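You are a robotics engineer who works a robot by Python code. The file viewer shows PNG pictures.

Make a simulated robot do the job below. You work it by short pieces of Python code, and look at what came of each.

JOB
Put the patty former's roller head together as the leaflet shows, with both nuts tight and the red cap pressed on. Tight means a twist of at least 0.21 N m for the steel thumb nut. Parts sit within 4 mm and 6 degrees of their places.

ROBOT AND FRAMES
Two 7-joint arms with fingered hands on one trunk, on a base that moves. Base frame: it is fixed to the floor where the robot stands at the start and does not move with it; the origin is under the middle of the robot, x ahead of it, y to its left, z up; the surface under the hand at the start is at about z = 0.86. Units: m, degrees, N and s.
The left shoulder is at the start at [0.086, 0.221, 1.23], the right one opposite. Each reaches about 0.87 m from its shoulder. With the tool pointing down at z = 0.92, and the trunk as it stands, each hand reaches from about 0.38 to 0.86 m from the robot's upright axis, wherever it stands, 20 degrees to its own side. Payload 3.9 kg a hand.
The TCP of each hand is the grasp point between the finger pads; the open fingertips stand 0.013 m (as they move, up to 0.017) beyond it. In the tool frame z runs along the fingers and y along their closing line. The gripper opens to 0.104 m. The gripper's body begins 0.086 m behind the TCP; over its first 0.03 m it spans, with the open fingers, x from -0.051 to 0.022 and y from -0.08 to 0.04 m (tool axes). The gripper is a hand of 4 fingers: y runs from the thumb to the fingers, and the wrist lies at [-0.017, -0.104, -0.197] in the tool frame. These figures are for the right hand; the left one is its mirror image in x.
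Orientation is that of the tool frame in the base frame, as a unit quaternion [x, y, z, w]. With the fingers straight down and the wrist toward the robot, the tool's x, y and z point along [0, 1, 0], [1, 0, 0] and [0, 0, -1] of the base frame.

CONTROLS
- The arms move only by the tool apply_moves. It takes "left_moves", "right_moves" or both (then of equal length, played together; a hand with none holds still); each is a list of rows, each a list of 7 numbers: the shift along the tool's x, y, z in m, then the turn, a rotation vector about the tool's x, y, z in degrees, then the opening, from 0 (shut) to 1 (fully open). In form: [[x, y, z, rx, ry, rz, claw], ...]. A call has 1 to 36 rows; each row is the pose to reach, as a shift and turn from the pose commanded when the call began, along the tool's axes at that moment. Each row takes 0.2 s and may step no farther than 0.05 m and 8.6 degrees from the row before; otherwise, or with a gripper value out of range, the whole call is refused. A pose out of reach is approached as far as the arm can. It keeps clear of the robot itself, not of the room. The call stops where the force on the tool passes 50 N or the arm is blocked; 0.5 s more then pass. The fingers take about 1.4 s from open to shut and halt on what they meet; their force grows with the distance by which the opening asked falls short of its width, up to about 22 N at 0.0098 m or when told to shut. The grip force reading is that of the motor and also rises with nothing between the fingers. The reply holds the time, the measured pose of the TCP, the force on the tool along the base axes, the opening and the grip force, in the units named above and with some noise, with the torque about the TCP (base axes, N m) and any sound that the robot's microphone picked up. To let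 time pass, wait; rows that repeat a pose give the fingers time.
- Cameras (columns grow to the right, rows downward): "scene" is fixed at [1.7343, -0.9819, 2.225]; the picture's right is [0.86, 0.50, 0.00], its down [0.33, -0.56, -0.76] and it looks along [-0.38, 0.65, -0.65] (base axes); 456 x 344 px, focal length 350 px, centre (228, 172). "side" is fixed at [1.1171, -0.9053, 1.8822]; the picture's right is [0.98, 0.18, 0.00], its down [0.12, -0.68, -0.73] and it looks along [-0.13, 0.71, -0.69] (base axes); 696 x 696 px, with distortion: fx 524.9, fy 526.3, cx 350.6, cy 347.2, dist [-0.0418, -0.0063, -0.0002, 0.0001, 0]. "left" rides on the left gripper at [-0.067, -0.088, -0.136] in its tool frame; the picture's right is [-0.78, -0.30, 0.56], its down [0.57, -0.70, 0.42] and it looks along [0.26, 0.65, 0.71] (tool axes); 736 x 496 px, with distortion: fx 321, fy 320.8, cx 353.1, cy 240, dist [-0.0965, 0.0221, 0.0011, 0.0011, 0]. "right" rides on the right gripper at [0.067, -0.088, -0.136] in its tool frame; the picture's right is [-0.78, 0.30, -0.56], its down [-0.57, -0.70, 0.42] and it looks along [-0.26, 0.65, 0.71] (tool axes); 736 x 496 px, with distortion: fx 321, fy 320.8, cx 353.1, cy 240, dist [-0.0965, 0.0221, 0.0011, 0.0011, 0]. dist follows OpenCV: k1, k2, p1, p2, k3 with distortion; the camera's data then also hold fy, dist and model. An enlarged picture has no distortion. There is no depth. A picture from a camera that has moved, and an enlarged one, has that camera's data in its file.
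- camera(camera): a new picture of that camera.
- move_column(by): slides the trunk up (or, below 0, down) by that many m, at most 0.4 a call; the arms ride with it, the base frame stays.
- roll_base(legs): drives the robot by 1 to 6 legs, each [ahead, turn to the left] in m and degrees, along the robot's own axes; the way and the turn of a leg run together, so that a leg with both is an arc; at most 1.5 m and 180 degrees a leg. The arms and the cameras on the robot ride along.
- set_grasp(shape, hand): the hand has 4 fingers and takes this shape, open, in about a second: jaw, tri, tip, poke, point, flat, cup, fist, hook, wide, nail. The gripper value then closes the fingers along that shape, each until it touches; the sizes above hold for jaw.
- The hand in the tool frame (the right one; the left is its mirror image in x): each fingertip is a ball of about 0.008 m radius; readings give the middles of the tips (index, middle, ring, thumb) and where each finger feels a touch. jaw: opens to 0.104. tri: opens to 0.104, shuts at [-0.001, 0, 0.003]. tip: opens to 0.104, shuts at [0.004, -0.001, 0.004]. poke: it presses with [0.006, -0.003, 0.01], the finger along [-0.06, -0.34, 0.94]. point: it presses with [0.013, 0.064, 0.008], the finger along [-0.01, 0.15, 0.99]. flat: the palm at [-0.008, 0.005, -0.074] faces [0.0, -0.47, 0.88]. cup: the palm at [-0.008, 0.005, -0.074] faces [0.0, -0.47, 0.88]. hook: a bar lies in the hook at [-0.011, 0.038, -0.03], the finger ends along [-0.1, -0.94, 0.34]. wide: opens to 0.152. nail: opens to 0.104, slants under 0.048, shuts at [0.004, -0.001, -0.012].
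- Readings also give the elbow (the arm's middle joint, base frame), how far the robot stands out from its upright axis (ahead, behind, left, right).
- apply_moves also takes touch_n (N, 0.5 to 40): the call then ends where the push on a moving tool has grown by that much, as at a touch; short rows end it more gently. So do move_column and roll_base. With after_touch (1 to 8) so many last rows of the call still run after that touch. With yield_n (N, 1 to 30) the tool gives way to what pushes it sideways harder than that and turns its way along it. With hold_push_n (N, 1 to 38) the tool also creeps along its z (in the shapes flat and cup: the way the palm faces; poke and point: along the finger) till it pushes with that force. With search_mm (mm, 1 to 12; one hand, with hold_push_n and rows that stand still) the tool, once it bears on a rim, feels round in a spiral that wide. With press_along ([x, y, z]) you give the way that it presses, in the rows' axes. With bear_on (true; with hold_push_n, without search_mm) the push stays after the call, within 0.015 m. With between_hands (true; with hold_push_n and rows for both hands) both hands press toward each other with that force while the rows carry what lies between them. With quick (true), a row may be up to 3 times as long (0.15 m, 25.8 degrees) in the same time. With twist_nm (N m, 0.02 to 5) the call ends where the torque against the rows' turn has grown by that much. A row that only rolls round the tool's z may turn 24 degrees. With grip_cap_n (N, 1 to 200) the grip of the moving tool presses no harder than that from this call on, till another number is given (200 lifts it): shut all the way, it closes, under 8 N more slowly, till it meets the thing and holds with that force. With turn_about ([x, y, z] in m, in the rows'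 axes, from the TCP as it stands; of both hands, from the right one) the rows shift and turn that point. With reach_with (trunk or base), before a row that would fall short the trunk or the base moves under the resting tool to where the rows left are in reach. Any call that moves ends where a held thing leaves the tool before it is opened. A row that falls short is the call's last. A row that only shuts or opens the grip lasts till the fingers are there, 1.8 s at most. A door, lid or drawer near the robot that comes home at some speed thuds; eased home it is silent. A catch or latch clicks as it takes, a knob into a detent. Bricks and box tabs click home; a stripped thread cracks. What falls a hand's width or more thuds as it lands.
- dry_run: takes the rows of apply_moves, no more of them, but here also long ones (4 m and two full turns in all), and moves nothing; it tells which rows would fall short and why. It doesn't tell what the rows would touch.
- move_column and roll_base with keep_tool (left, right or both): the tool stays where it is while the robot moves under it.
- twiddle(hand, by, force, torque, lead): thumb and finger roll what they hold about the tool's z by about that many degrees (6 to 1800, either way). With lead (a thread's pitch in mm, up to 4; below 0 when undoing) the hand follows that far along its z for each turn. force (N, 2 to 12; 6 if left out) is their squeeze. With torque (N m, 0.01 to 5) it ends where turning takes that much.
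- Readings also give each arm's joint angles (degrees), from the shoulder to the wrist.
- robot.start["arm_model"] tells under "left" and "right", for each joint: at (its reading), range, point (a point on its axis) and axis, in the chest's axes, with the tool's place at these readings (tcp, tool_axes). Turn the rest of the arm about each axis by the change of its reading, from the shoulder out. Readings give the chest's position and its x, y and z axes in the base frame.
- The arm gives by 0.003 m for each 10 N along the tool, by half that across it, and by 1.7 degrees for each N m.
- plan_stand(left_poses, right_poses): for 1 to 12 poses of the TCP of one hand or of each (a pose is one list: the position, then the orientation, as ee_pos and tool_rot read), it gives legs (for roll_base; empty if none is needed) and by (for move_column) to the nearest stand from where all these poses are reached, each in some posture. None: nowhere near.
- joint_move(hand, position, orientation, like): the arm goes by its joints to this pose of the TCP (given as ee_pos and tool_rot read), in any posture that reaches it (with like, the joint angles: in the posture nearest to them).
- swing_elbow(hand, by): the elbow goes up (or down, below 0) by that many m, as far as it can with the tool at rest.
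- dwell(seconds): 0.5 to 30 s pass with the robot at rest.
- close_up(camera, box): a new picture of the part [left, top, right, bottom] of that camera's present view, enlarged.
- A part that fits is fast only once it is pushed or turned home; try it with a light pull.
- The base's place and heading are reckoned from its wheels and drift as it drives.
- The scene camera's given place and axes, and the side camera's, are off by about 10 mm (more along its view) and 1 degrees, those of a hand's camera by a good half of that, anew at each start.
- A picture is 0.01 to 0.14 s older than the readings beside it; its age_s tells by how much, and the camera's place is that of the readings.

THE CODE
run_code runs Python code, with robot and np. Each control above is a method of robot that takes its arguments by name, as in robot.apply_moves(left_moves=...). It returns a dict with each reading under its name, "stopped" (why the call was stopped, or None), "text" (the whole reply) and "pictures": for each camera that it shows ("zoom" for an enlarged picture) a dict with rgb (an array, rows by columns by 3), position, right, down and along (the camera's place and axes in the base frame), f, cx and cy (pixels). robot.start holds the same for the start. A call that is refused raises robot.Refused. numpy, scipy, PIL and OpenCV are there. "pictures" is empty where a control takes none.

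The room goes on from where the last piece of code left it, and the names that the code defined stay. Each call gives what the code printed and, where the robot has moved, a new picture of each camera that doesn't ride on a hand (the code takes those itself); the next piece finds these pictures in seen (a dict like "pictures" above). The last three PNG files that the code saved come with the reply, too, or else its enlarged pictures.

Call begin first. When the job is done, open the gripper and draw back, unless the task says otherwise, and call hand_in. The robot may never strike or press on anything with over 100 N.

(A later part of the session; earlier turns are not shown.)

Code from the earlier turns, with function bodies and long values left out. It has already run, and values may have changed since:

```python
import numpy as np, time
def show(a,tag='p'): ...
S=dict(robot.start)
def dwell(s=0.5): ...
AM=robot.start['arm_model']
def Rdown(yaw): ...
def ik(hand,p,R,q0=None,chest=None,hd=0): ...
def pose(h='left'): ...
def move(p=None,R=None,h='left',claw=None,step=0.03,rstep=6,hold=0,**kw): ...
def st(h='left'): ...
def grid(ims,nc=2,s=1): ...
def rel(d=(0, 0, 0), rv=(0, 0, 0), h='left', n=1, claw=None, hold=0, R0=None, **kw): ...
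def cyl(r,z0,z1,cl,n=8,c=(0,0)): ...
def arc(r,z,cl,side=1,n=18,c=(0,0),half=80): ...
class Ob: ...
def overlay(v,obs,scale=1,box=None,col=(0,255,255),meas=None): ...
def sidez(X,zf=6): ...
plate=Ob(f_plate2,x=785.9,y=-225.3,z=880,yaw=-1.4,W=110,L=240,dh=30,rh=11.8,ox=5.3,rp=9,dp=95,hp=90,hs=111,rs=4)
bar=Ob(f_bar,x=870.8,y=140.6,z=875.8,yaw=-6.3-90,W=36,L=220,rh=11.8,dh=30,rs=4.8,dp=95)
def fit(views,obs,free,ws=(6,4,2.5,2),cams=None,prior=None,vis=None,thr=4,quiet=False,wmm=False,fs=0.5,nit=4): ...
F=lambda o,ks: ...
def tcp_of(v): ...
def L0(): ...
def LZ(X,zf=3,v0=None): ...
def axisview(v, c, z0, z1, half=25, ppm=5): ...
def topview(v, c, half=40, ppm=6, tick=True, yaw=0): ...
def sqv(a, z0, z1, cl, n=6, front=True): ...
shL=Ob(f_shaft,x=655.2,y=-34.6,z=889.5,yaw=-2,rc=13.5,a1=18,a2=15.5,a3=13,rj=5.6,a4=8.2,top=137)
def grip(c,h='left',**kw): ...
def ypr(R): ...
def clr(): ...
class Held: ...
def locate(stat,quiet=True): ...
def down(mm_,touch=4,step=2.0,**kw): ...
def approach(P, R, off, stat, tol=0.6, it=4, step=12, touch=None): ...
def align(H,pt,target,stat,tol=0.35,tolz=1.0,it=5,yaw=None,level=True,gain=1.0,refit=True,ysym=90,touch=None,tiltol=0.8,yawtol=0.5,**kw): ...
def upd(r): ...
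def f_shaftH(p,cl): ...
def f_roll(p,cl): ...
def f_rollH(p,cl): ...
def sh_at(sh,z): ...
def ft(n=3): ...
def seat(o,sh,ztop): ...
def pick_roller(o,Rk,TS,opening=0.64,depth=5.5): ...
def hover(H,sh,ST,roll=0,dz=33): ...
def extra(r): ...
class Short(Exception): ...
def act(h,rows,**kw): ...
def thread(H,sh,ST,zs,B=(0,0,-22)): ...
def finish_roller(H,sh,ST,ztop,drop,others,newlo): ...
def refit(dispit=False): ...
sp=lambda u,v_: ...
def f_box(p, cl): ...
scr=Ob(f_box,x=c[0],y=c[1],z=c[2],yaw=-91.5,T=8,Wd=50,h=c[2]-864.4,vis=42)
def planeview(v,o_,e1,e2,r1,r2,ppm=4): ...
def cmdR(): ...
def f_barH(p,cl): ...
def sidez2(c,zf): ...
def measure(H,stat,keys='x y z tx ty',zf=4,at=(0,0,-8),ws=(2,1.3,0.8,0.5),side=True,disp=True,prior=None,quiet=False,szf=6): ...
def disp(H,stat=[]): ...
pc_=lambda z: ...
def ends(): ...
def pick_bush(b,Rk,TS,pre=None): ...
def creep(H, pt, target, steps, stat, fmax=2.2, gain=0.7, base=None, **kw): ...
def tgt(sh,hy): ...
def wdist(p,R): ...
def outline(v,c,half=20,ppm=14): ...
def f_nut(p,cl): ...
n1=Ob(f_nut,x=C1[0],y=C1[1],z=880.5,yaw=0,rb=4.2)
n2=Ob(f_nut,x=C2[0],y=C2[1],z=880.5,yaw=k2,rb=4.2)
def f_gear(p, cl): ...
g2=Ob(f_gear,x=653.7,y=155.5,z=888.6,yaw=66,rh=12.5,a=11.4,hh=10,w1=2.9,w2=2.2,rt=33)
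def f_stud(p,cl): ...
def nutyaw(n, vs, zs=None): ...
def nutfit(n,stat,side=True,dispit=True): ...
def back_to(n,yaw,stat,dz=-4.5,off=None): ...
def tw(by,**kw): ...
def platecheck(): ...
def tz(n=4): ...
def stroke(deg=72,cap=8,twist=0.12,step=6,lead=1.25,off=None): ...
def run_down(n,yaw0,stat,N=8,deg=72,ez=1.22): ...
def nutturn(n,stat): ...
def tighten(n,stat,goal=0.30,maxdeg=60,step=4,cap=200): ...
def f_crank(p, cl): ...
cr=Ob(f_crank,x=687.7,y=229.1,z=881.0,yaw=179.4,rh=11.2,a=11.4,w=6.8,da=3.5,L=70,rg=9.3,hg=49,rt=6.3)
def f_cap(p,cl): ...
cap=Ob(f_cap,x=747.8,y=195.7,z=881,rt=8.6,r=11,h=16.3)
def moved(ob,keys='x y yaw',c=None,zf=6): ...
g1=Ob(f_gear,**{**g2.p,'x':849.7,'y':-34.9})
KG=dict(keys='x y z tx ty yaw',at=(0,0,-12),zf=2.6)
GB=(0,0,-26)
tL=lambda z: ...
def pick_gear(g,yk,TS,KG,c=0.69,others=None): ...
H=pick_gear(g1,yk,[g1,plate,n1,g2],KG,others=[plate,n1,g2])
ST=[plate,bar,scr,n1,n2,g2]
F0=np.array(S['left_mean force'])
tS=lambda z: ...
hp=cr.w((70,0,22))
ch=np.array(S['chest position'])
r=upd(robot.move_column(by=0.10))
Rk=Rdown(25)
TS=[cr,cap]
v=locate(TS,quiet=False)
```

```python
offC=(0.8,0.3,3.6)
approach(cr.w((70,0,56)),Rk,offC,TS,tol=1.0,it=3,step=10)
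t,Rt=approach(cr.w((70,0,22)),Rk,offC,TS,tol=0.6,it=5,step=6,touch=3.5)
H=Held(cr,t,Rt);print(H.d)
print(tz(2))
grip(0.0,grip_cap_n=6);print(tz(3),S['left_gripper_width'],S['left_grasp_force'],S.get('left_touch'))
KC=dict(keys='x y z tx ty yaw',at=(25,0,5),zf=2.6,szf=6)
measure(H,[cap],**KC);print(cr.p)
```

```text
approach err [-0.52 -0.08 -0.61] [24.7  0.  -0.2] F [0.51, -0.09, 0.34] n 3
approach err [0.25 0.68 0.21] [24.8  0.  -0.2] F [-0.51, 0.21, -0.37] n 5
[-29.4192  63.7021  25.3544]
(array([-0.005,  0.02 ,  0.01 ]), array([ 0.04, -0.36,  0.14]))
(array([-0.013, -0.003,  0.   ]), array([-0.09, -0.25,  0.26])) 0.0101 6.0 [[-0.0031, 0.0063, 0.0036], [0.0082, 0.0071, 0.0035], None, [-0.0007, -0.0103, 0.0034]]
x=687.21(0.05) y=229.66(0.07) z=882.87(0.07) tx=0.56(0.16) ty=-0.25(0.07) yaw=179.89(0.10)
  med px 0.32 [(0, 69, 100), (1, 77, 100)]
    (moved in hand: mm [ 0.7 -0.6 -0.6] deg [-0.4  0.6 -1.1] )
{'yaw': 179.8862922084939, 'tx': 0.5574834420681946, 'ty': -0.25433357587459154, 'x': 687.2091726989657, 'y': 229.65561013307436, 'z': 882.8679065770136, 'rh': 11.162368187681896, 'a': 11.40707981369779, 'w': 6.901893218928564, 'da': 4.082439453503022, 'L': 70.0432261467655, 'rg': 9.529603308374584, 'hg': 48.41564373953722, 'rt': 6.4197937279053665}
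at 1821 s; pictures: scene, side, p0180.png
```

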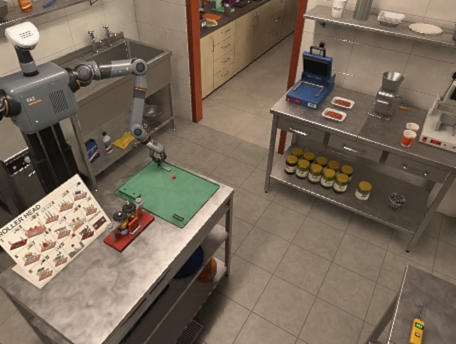

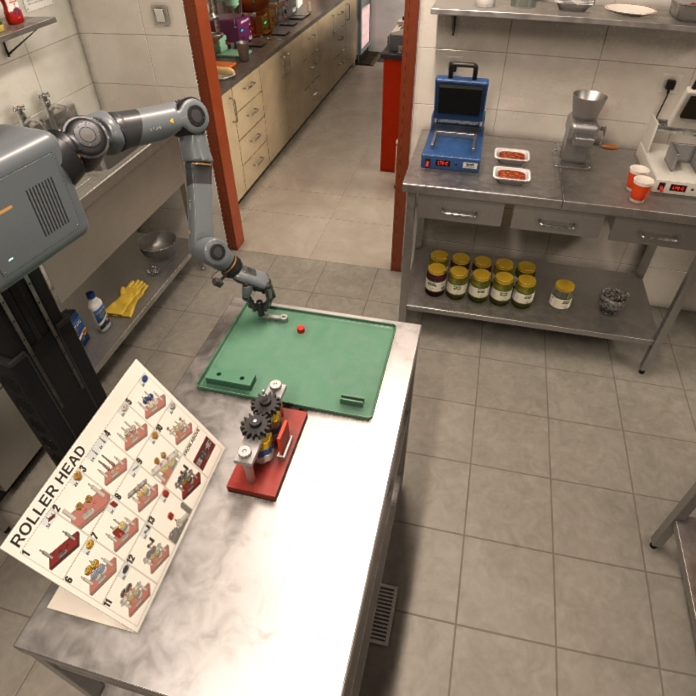

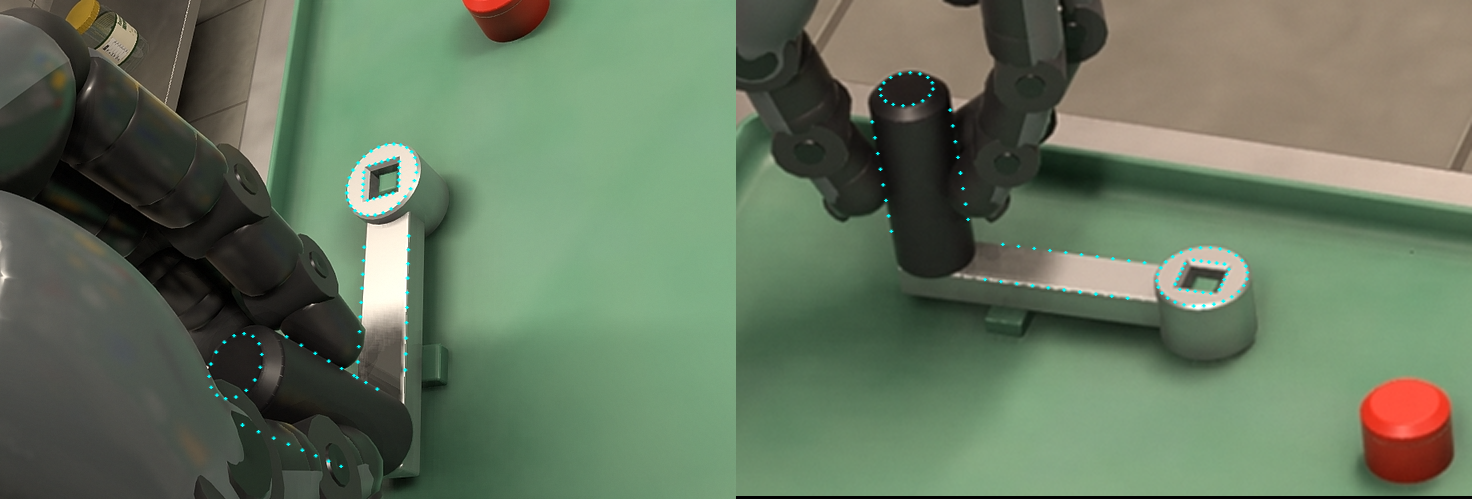

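```python
grip(0.0,grip_cap_n=18);print(tz(3),S['left_gripper_width'],S['left_grasp_force'],S.get('left_touch'))
measure(H,[cap],**KC,disp=False,quiet=True);print({k:round(float(cr.p[k]),2) for k in 'x y z tx ty yaw'.split()})
for dz in (3,4,6,8):
    r=rel((0,0,dz/1000),n=int(np.ceil(dz/2)),touch_n=4);T,Fm=tz(2)
    measure(H,[cap],**KC,disp=False,quiet=True);print({k:round(float(cr.p[k]),2) for k in 'x y z tx ty yaw'.split()},T,Fm)
    if r['stopped'] or abs(cr.p['ty'])>3.5: break
disp(H,[])
```

```text
(array([0.01 , 0.   , 0.033]), array([-0.1 , -0.29, -0.15])) 0.0095 18.0 [[-0.0049, 0.007, 0.0039], [0.0077, 0.0072, 0.0042], None, [0.0018, -0.0101, 0.0027]]
    (moved in hand: mm [-0.3 -0.1  0.3] deg [ 0.8 -0.2  0.3] )
{'x': 687.2, 'y': 229.39, 'z': 882.44, 'tx': 0.08, 'ty': 0.36, 'yaw': 179.54}
    (moved in hand: mm [0.4 0.6 1.7] deg [ 0.5 -0.2 -0. ] )
{'x': 687.29, 'y': 229.99, 'z': 884.22, 'tx': -0.33, 'ty': 0.81, 'yaw': 179.61} [0.01  0.015 0.   ] [ 0.04 -0.13 -0.48]
    (moved in hand: mm [-0.9 -0.4 -0. ] deg [ 0.5 -1.   0.3] )
{'x': 687.19, 'y': 230.01, 'z': 887.68, 'tx': -1.4, 'ty': 0.96, 'yaw': -180.25} [-0.025  0.    -0.055] [ 0.48 -0.53 -0.91]
    (moved in hand: mm [0.7 0.2 0.7] deg [ 0.5 -0.3 -0.9] )
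{'x': 687.07, 'y': 230.16, 'z': 893.69, 'tx': -1.91, 'ty': 1.26, 'yaw': 180.48} [-0.01   0.005 -0.035] [ 0.54 -0.24 -0.94]
    (moved in hand: mm [ 1.8  0.4 -0. ] deg [ 0.2  1.1 -1.5] )
{'x': 686.19, 'y': 232.48, 'z': 902.21, 'tx': -1.15, 'ty': 1.86, 'yaw': -177.9} [-0.015  0.015  0.015] [ 0.12  0.12 -0.36]
at 1831 s; pictures: scene, side, p0181.png
```

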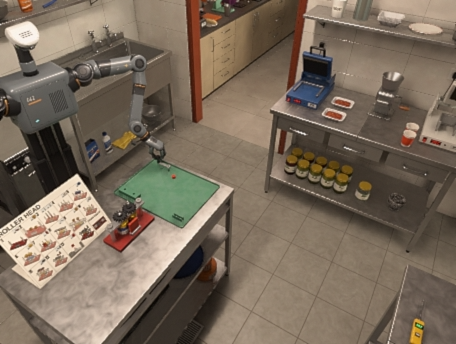

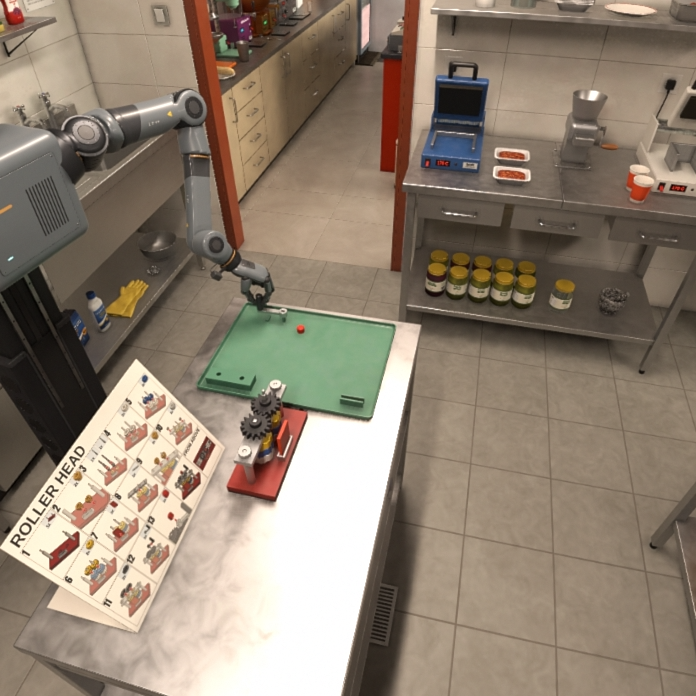

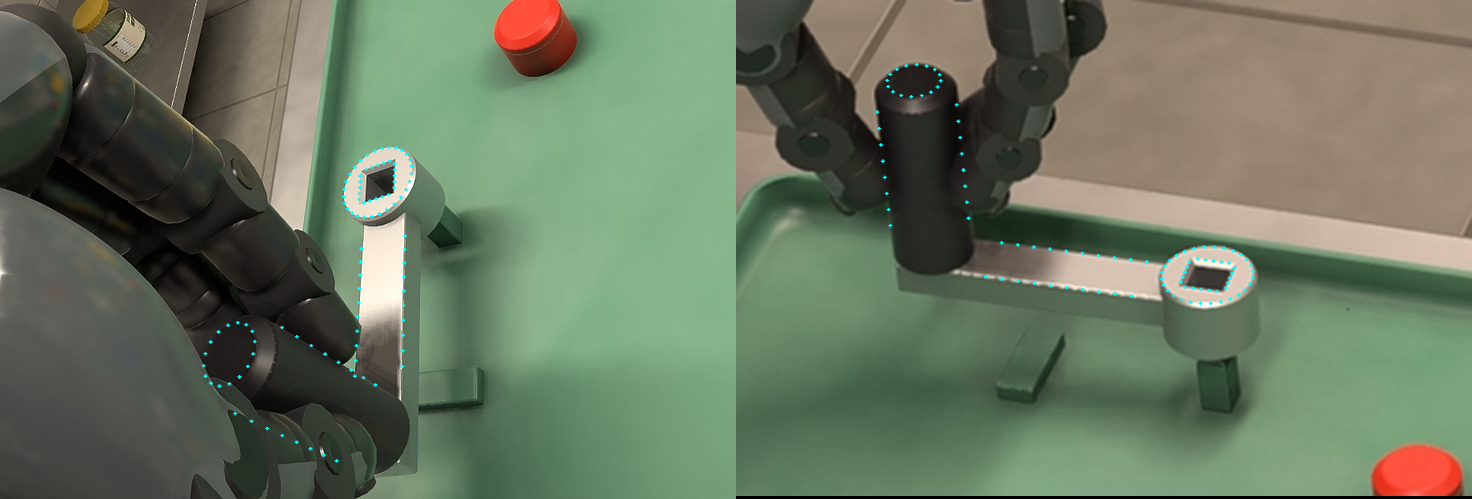

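```python
rel((0,0,0.035),n=4)
move(np.array([0.69,0.19,1.02]),Rdown(12),step=0.02,rstep=4);st()
move(np.array([0.77,0.05,1.11]),Rdown(-25),step=0.02,rstep=4);st()
move(np.array([0.789,-0.125,1.12]),Rdown(-67),step=0.02,rstep=4);dwell();st();clr()
ST=[plate,bar,scr,n1,n2,g1,g2]
KC=dict(keys='x y z tx ty yaw',at=(20,0,0),zf=2.6,szf=6)
measure(H,ST,**KC,ws=(3,2,1.3,0.8,0.5),disp=False);measure(H,ST,**KC);print(H.d,cr.p)
show(overlay(H.v,ST))
```

```text
left p [0.689  0.1904 1.0185] ypr [11.77  0.36  0.44] F [-1.2, 0.1, -1.2] T [0.0, 0.01, 0.02] w 0.0097 g 17.8 q [55.8, 96.2, -107.4, 125.4, 7.8, -45.3, 116.0]
left p [0.7699 0.0467 1.1069] ypr [-24.91  -0.41   0.01] F [-0.4, 0.2, -0.6] T [0.02, 0.0, 0.02] w 0.0097 g 17.8 q [78.9, 85.8, -107.6, 121.1, 37.4, -31.5, 71.9]
left p [ 0.7896 -0.1228  1.1228] ypr [-66.93   0.25  -0.07] F [-0.3, 0.6, -0.5] T [0.02, 0.02, -0.02] w 0.0097 g 18.1 q [94.7, 57.3, -108.8, 100.6, 100.9, -22.5, -0.3]
leaflet 0.371 0.371 0.268 shafts 0.304 0.304 0.228 elbow [0.57 0.22 1.49]
x=789.52(0.05) y=-190.12(0.05) z=1094.90(0.06) tx=1.94(0.09) ty=-0.09(0.19) yaw=88.95(0.09)
  med px 0.26 [(0, 67, 100), (1, 40, 100)]
    (moved in hand: mm [ 0.  -0.   0.2] deg [-0.7  0.9  0.9] )
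x=789.36(0.04) y=-189.90(0.05) z=1095.14(0.05) tx=1.97(0.10) ty=-0.64(0.18) yaw=88.66(0.09)
  med px 0.32 [(0, 68, 100), (1, 48, 100)]
[-27.0849  63.5656  27.3563] {'yaw': 88.66349394752443, 'tx': 1.9717187979138227, 'ty': -0.6431817293919604, 'x': 789.3642858565208, 'y': -189.90109318531452, 'z': 1095.1385215112875, 'rh': 11.162368187681896, 'a': 11.40707981369779, 'w': 6.901893218928564, 'da': 4.082439453503022, 'L': 70.0432261467655, 'rg': 9.529603308374584, 'hg': 48.41564373953722, 'rt': 6.4197937279053665}
at 1840 s; pictures: scene, side, p0182.png, p0183.png
```

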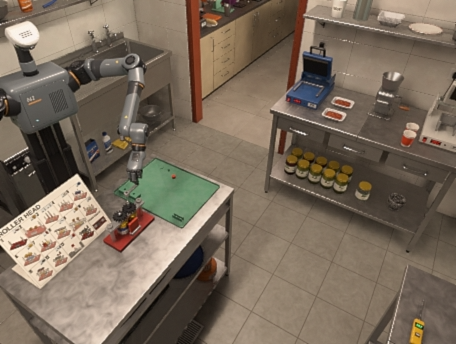

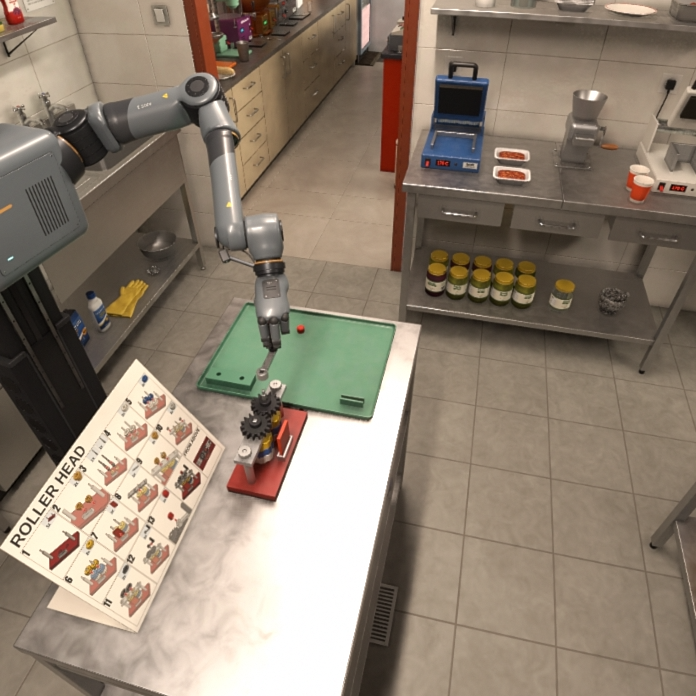

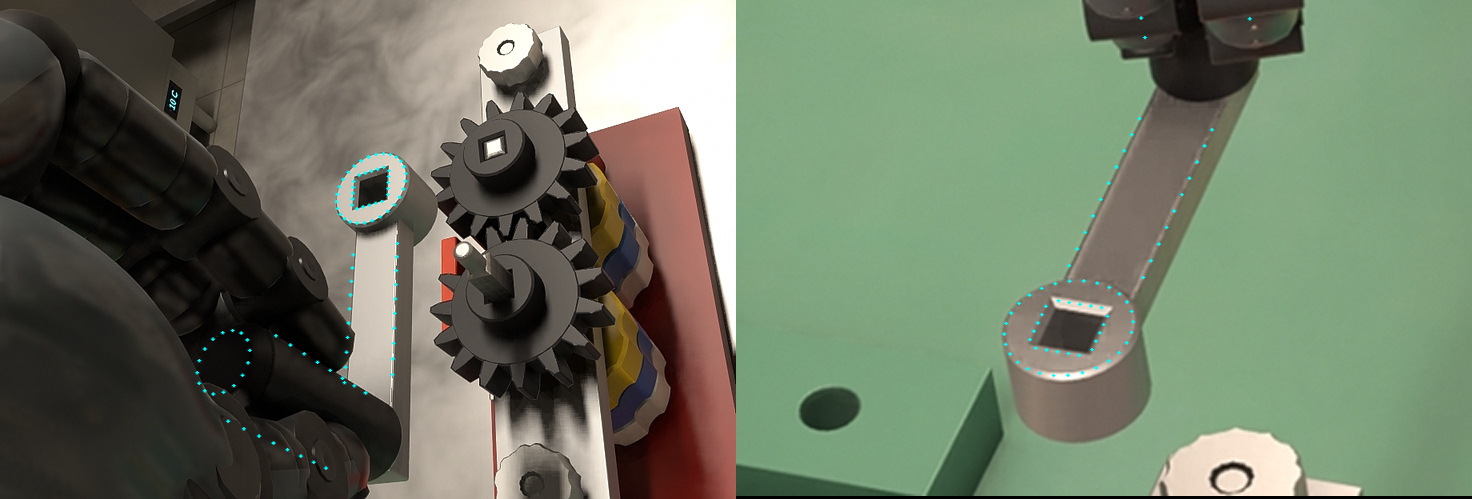

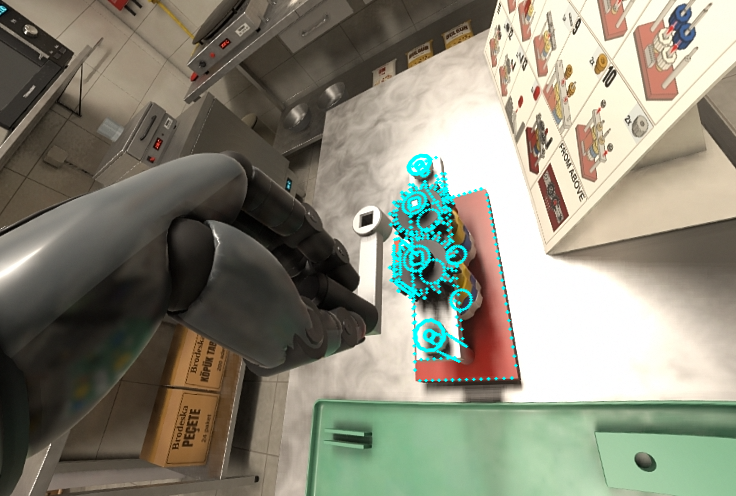

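```python
def f_top(p,cl): return [sqv(p['a'],-16,-2,cl,8),cyl(p['r'],2,8,cl,5)]
tp=Ob(f_top,x=786.9,y=-194.8,z=1031.3,yaw=90.5,a=8.32,r=3.2)
c=np.array([787,-195,1028.]);vs=[LZ(c,6,H.v),sidez(c)]
fit(vs,[tp],F(tp,'x y yaw r'),ws=(0.8,0.5,0.4),wmm=True,fs=0.7)
show(grid([overlay(vs[0],[tp]),overlay(vs[1],[tp],2.8,(216,260,479,438))],2))
def f_crank2(p,cl): return f_crank(p,cl)+[cyl(p['ro'],-2,-16,cl,6),arc(p['ro']-0.3,-18,cl,1,12,half=50)]
cr.fn=f_crank2;cr.p['ro']=12.0
measure(H,ST,**{**KC,'keys':'x y z tx ty yaw ro'},ws=(1,0.6,0.4))
CB=(0,0,-18)
e=align(H,CB,tp.w((0,0,24)),ST,tol=1.2,tolz=2,it=2,gain=1.0,tiltol=0.6,yaw=89.3,yawtol=0.7,**KC)
e=align(H,CB,tp.w((0,0,14)),ST,tol=0.55,tolz=1,it=5,gain=0.85,tiltol=1.2,yaw=89.3,yawtol=1.2,**KC)
disp(H,[tp]);print(cr.p)
```

```text
x=787.45(0.18) y=-195.46(0.25) yaw=90.16(0.42) r=3.50(0.03)
  med px 0.25 [(0, 34, 34), (1, 25, 34)]
x=789.37(0.04) y=-189.71(0.04) z=1095.33(0.05) tx=1.64(0.11) ty=-1.03(0.17) yaw=88.77(0.09) ro=11.83(0.05)
  med px 0.44 [(0, 80, 124), (1, 82, 124)]
  0 err [ -2.18  -6.3  -22.11] rot [-1.4   1.    0.65] F [-0.28, 0.26, -0.56]
    (moved in hand: mm [-0.6 -0.7  0.1] deg [ 1.1 -1.9 -0.6] )
  1 err [ 1.22  1.07 -0.48] rot [-0.06 -2.33  0.03] F [0.03, -0.16, -0.43]
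    (moved in hand: mm [-1.3 -0.8  1.2] deg [0.7 1.4 2.2] )
  2 err [ 1.29 -0.9   0.58] rot [-1.13  1.08  2.18] F [0.29, -0.22, -0.77]
  0 err [ 1.41 -0.9  -9.38] rot [-1.17  0.9   2.27] F [0.29, -0.22, -0.77]
    (moved in hand: mm [ 1.5  0.9 -0.3] deg [-0.5 -0.2 -2.2] )
  1 err [-1.33  0.52 -2.28] rot [ 0.44  0.22 -2.16] F [-0.11, -0.3, -0.65]
  2 err [-0.08 -1.43  0.77] rot [0.05 0.4  0.22] F [0.18, 0.3, -0.38]
    (moved in hand: mm [0.  0.1 0.1] deg [-0.6  0.8  0.5] )
  3 err [-0.3   0.98  1.51] rot [0.33 1.36 0.64] F [-0.7, -0.09, -0.69]
  4 err [ 0.01 -0.43  0.67] rot [0.05 0.08 0.62] F [-0.03, 0.09, -0.76]
{'yaw': 88.68221256660992, 'tx': -0.052223658415854864, 'ty': -0.08340138871398009, 'x': 787.4151342461087, 'y': -195.01181825151426, 'z': 1062.6321774701782, 'rh': 11.162368187681896, 'a': 11.40707981369779, 'w': 6.901893218928564, 'da': 4.082439453503022, 'L': 70.0432261467655, 'rg': 9.529603308374584, 'hg': 48.41564373953722, 'rt': 6.4197937279053665, 'ro': 11.826933459157495}
at 1847 s; pictures: scene, side, p0184.png, p0185.png, p0186.png
```

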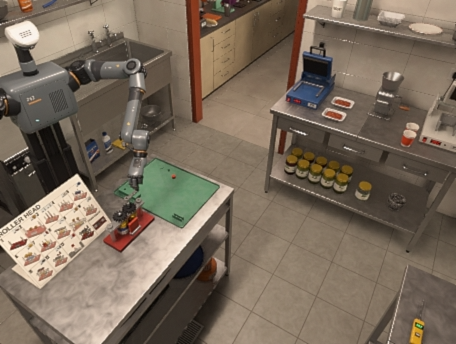

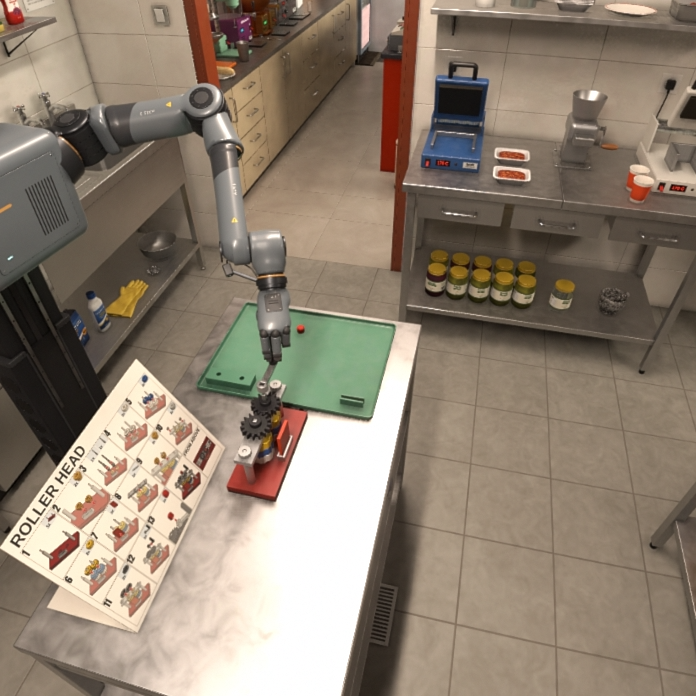

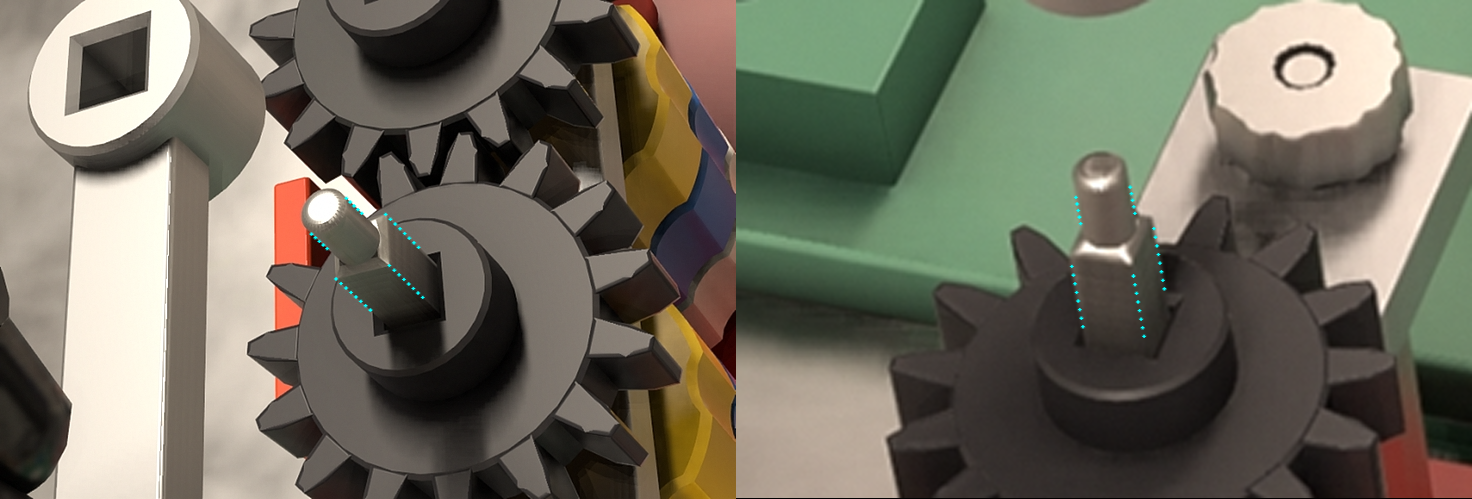

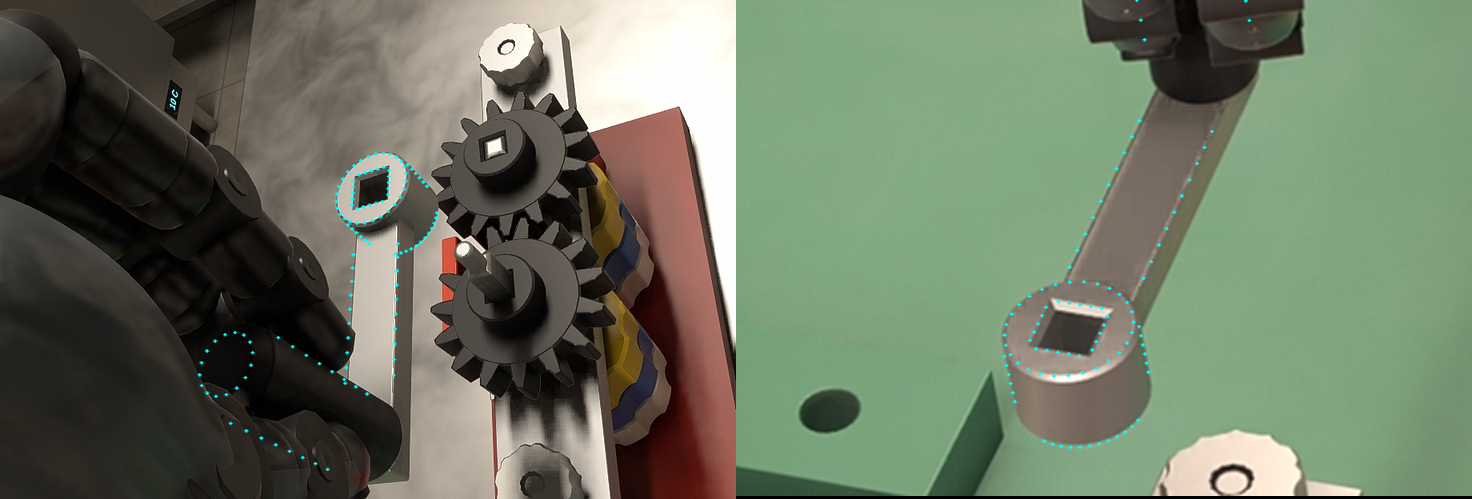

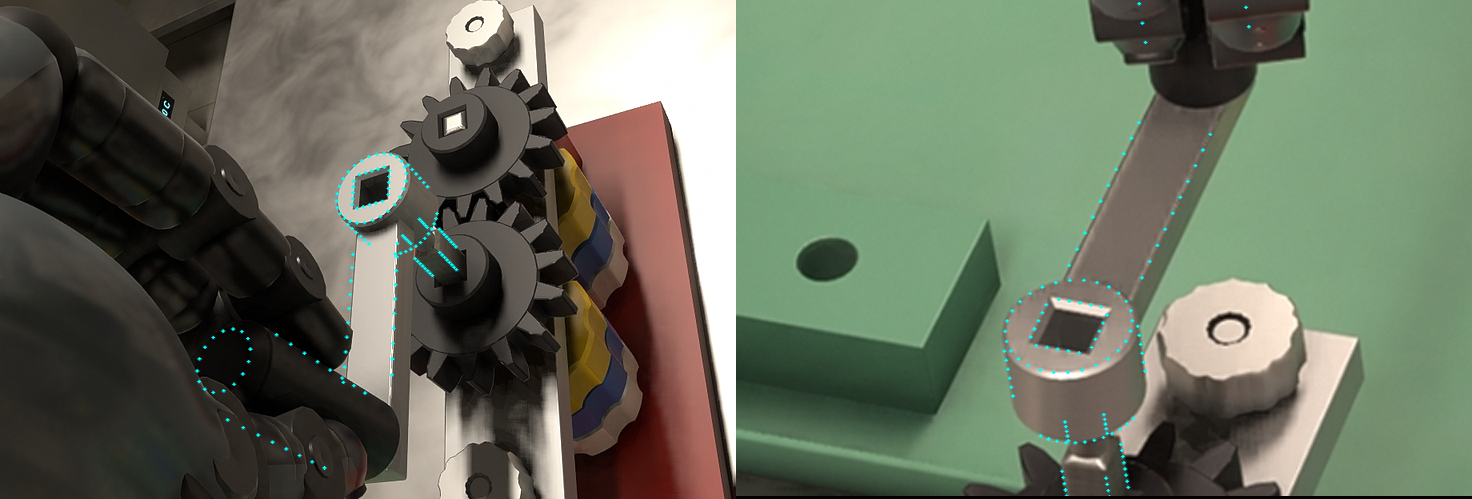

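```python
tp.p.update(x=787.3,y=-195.0)
dwell(1.0);F0=np.array(S['left_mean force'])
tT=lambda z: tp.w((0,0,0))[:2]
KC2=dict(KC,ws=(1.3,0.8,0.5),prior=dict(x=2,y=2,z=2,tx=1,ty=1,yaw=2))
for dz in [3,4,4,2,1.5,1.5,1.5,2]:
    r=creep(H,CB,tT,[dz],ST,fmax=1.6,base=F0,gain=0.6,**KC2)
    if not r or abs(cr.p['tx'])>2.5: break
disp(H,[tp]);st()
```

```text
z 1041.6 off [-0.3  -0.31] tilt [-0.2 -0.4] yaw 88.7 dF [-0.   0.1  0.1]
  z 1038.3 off [-0.07 -0.54] tilt [-0.2 -0.4] yaw 88.7 dF [ 0.3 -0.4  0.3]
  z 1033.2 off [-0.65  0.04] tilt [-0.2 -0.4] yaw 88.8 dF [-0.2 -0.3  0.2]
  z 1031.8 off [0.33 0.21] tilt [ 0.  -0.1] yaw 88.8 dF [-0.3 -0.   0.1]
  z 1030.3 off [-0.12  0.28] tilt [0.1 0.2] yaw 88.3 dF [-0.  -0.  -0.1]
  z 1028.9 off [0.15 0.05] tilt [0.1 0.2] yaw 88.3 dF [-0.1  0.2  0.1]
    (moved in hand: mm [-0.1  0.2 -0.7] deg [-0.4 -0.5 -0.1] )
  z 1028.4 off [ 0.34 -0.32] tilt [-0.6  0.5] yaw 88.4 dF [0.2 0.2 0.6]
  z 1025.4 off [-0.15  0.59] tilt [-0.1  0.3] yaw 88.2 dF [-0.4 -0.3 -0.1]
left p [ 0.7885 -0.1264  1.0701] ypr [-66.77  -1.59  -1.96] F [-0.2, 0.0, -0.4] T [0.0, -0.01, 0.0] w 0.0076 g 18.1 q [89.9, 52.8, -111.2, 95.9, 102.8, -15.6, -3.4]
at 1857 s; pictures: scene, side, p0187.png
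```

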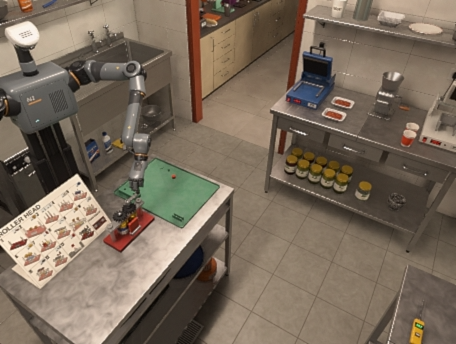

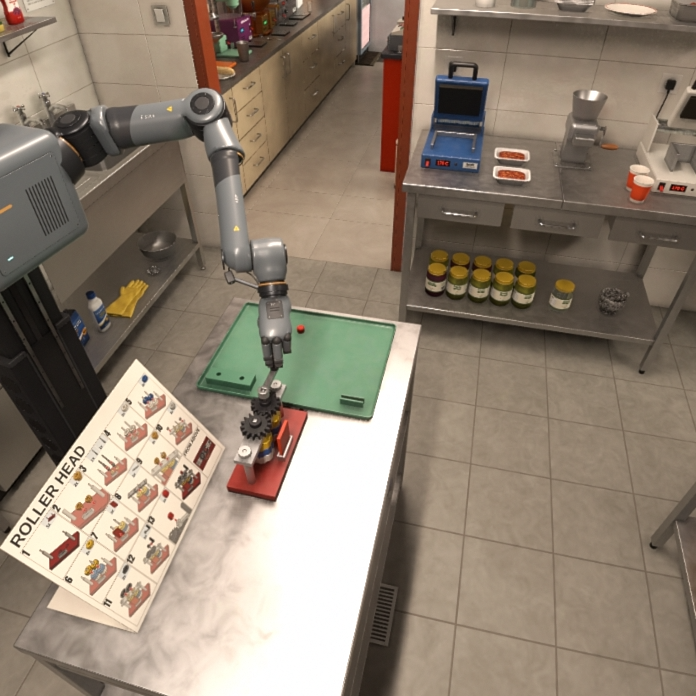

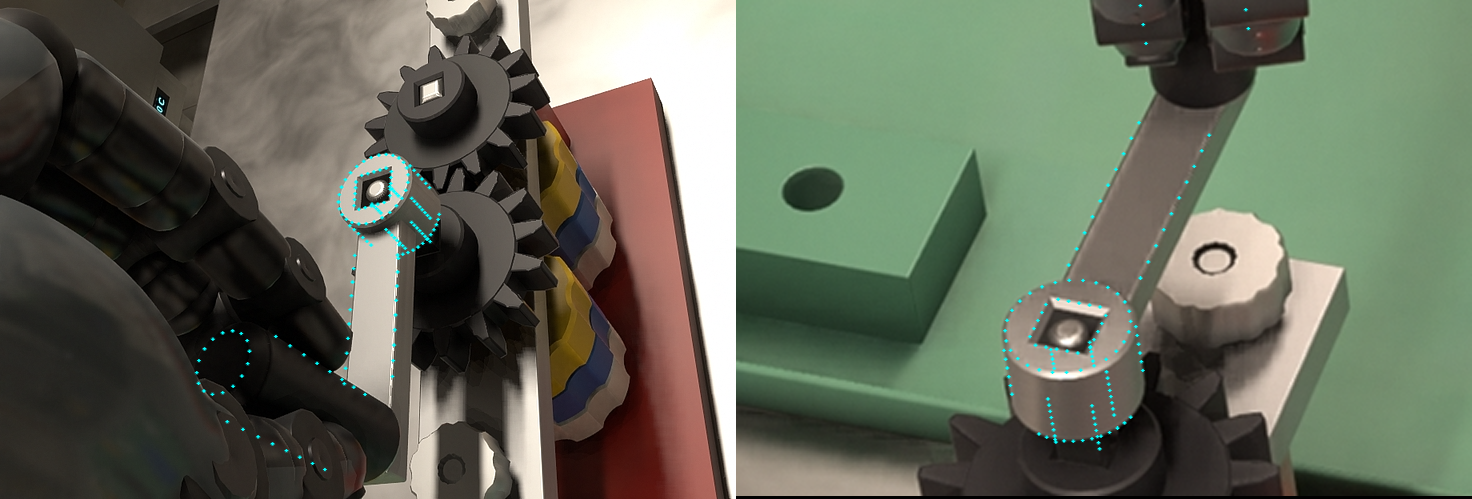

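```python
for dz in [3,3,3,2,1.2,0.8]:
    r=creep(H,CB,tT,[dz],ST,fmax=1.2,base=F0,gain=0.5,**KC2)
    if not r or abs(cr.p['tx'])>2.0 or cr.w(CB)[2]<1012.9: break
disp(H,[]);st()
```

```text
z 1022.7 off [-0.77 -0.4 ] tilt [-0.1  0.6] yaw 88.3 dF [0.6 0.6 0.6]
    (moved in hand: mm [-0.6 -0.3 -0.1] deg [-0.  -0.1  0.3] )
  z 1019.0 off [-0.01  0.23] tilt [-0.2  0.6] yaw 88.0 dF [-0.2 -0.4  0.2]
  z 1016.9 off [-0.07 -0.15] tilt [-0.1  0.9] yaw 87.9 dF [-0.4 -0.1  0.1]
    (moved in hand: mm [ 0.4  0.2 -0.6] deg [-0.2 -0.4 -0.8] )
  z 1015.4 off [-0.17 -0.18] tilt [-0.5  1.3] yaw 88.6 dF [-0.5  0.1  0.4]
  z 1014.2 off [-0.15  0.42] tilt [-0.5  1.3] yaw 89.0 dF [-0.3  0.   0.3]
  z 1013.7 off [-0.24  0.35] tilt [-0.5  1.3] yaw 88.8 dF [-0.3 -0.4  0.4]
left p [ 0.7882 -0.1261  1.0576] ypr [-66.77  -1.59  -1.96] F [-0.6, 0.2, -0.7] T [-0.02, 0.0, -0.02] w 0.0076 g 18.2 q [88.6, 51.7, -111.4, 94.8, 102.1, -14.7, -3.4]
at 1864 s; pictures: scene, side, p0188.png
```

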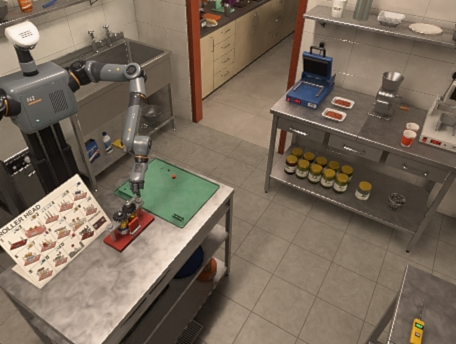

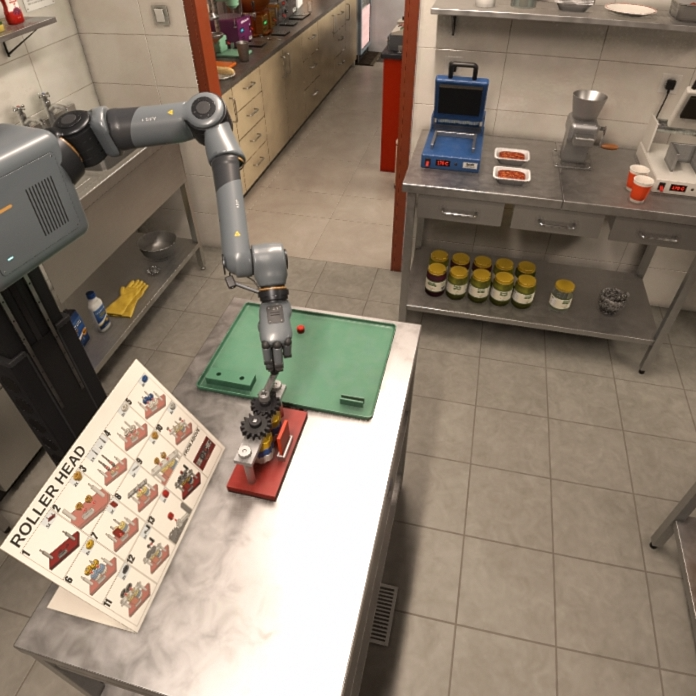

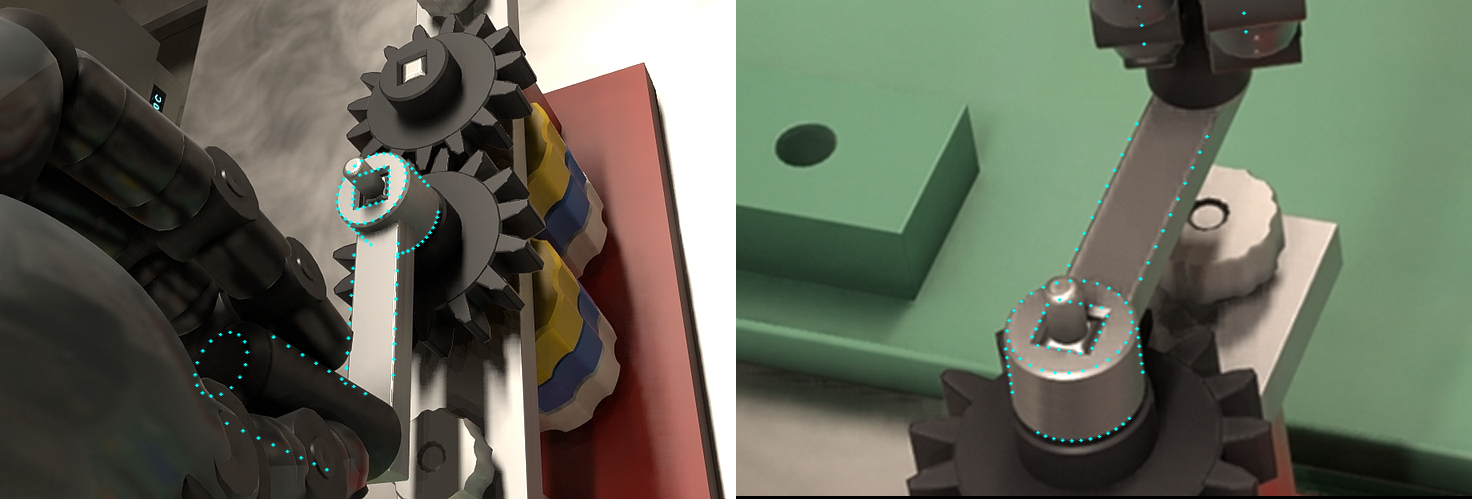

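```python
r=creep(H,CB,tT,[1.2],ST,fmax=1.5,base=F0,gain=0.3,**KC2)
grip(0.0,grip_cap_n=6);dwell()
grip(0.33);dwell();st()
measure(H,ST,**KC,disp=False)
rel((0,0,0.06),n=6);dwell()
move(np.array([0.80,-0.17,1.135]),Rdown(-10));dwell();st()
v=locate(ST);c=cr.w((25,0,5));vs=[LZ(c,3,v),sidez(c)]
fit(vs,[cr],F(cr,'x y z tx ty yaw'),ws=(2,1.3,0.8,0.5),wmm=True,fs=0.7)
show(grid([overlay(vs[0],[cr]),overlay(vs[1],[cr],1.4,(85,170,610,525))],2))
```

```text
(moved in hand: mm [-0.4  0.5 -0.6] deg [-0.7 -0.1  0.3] )
  z 1012.8 off [-0.15 -0.48] tilt [-1.2  1. ] yaw 88.6 dF [0.3 0.4 0.8]
left p [ 0.7883 -0.1262  1.055 ] ypr [-66.77  -1.59  -1.96] F [-0.2, 0.6, -0.3] T [0.0, -0.02, 0.01] w 0.0319 g 0.0 q [88.4, 51.5, -111.4, 94.5, 101.9, -14.6, -3.3]
x=787.21(0.04) y=-194.91(0.04) z=1030.60(0.05) tx=-2.36(0.08) ty=-0.57(0.14) yaw=89.41(0.08)
  med px 0.36 [(0, 81, 124), (1, 66, 124)]
    (moved in hand: mm [-0.2 -0.6 -0. ] deg [-1.8  0.9 -0.8] )
left p [ 0.8013 -0.1695  1.1353] ypr [-10.23   0.     0.  ] F [-0.1, 0.1, -1.3] T [-0.03, -0.01, 0.03] w 0.0319 g 0.1 q [91.7, 46.4, -104.9, 102.2, 50.3, -55.6, 96.3]
x=787.01(0.03) y=-194.46(0.03) z=1031.03(0.07) tx=-2.96(0.11) ty=-0.51(0.11) yaw=89.32(0.06)
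  med px 0.32 [(0, 87, 124), (1, 95, 124)]
at 1873 s; pictures: scene, side, p0189.png
```

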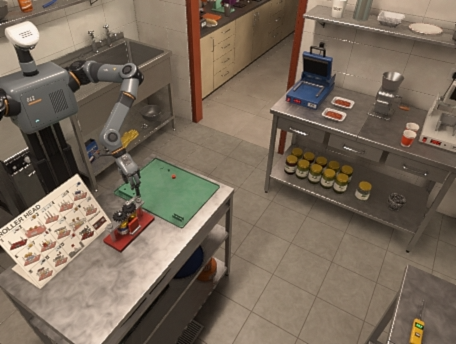

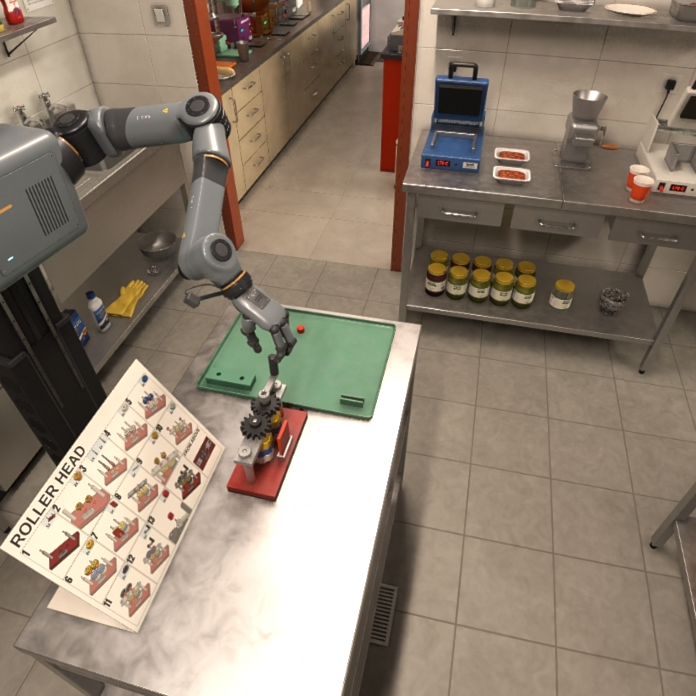

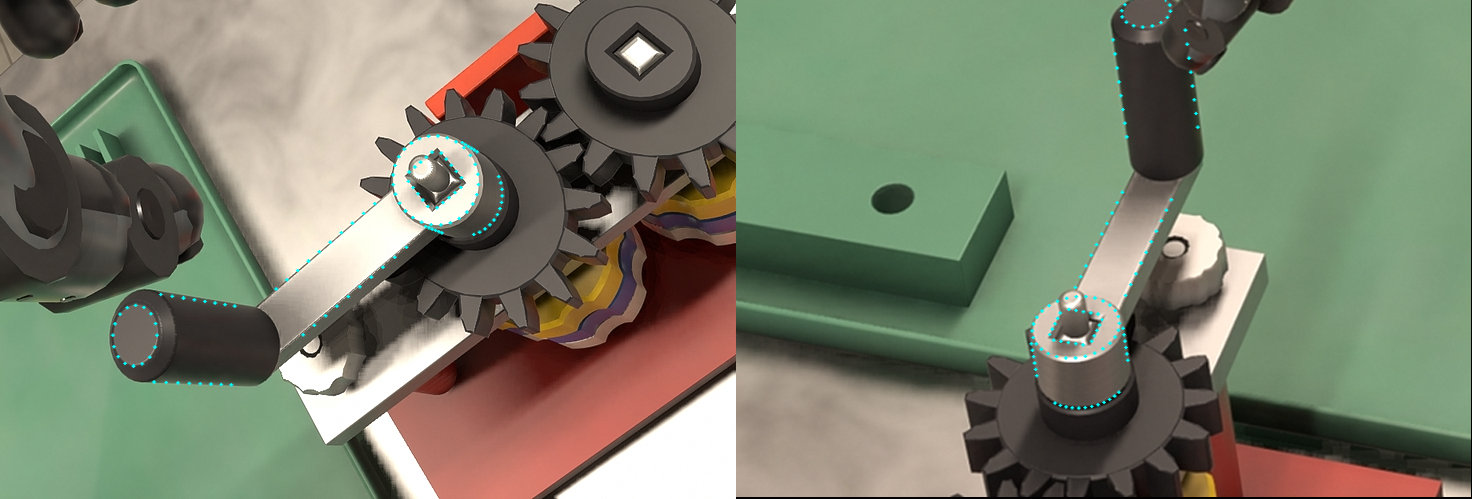

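```python
def f_tip(p,cl): return [cyl(p['r'],2,8,cl,7)]
tip=Ob(f_tip,x=787.3,y=-195.0,z=1031.3,r=3.5)
c=np.array([787,-195,1036.]);vs=[LZ(c,6,v),sidez(c)]
fit(vs,[tip],F(tip,'x y'),ws=(0.8,0.5,0.4),wmm=True,fs=0.7)
show(grid([axisview(vs[0],tip.w((0,0,0)),1020,1055,15,14),axisview(vs[1],tip.w((0,0,0)),1020,1055,15,14)],2))
move(np.array([0.79,0.0,1.135]),Rdown(-15))
Rk=Rdown(-15)
move(np.array([0.75,0.19,0.99]),Rk);move(cap.w((0,0,45))/1000,Rk);grip(0.30);dwell();st();print(S['left_elbow'])
v=locate([cap],quiet=False);show(grid([overlay(LZ(cap.w((0,0,0)),3,v),[cap]),sidez(cap.w((0,0,10)))['rgb'][100:596]],2))
```

```text
x=787.19(0.08) y=-194.87(0.03)
  med px 0.13 [(0, 14, 14), (1, 12, 14)]
left p [0.7492 0.1976 0.927 ] ypr [-14.95  -0.23   0.11] F [-0.1, 0.2, 0.0] T [0.0, 0.03, -0.02] w 0.029 g 0.0 q [39.8, 80.5, -93.7, 92.0, -11.8, -13.2, 110.1]
[0.4441, 0.3648, 1.3756]

  cam 0 [-0.64  0.08 -0.3   0.    0.04  0.01]
  med px 0.10 [(0, 25, 42)]
at 1880 s; pictures: scene, side, p0190.png, p0191.png
```

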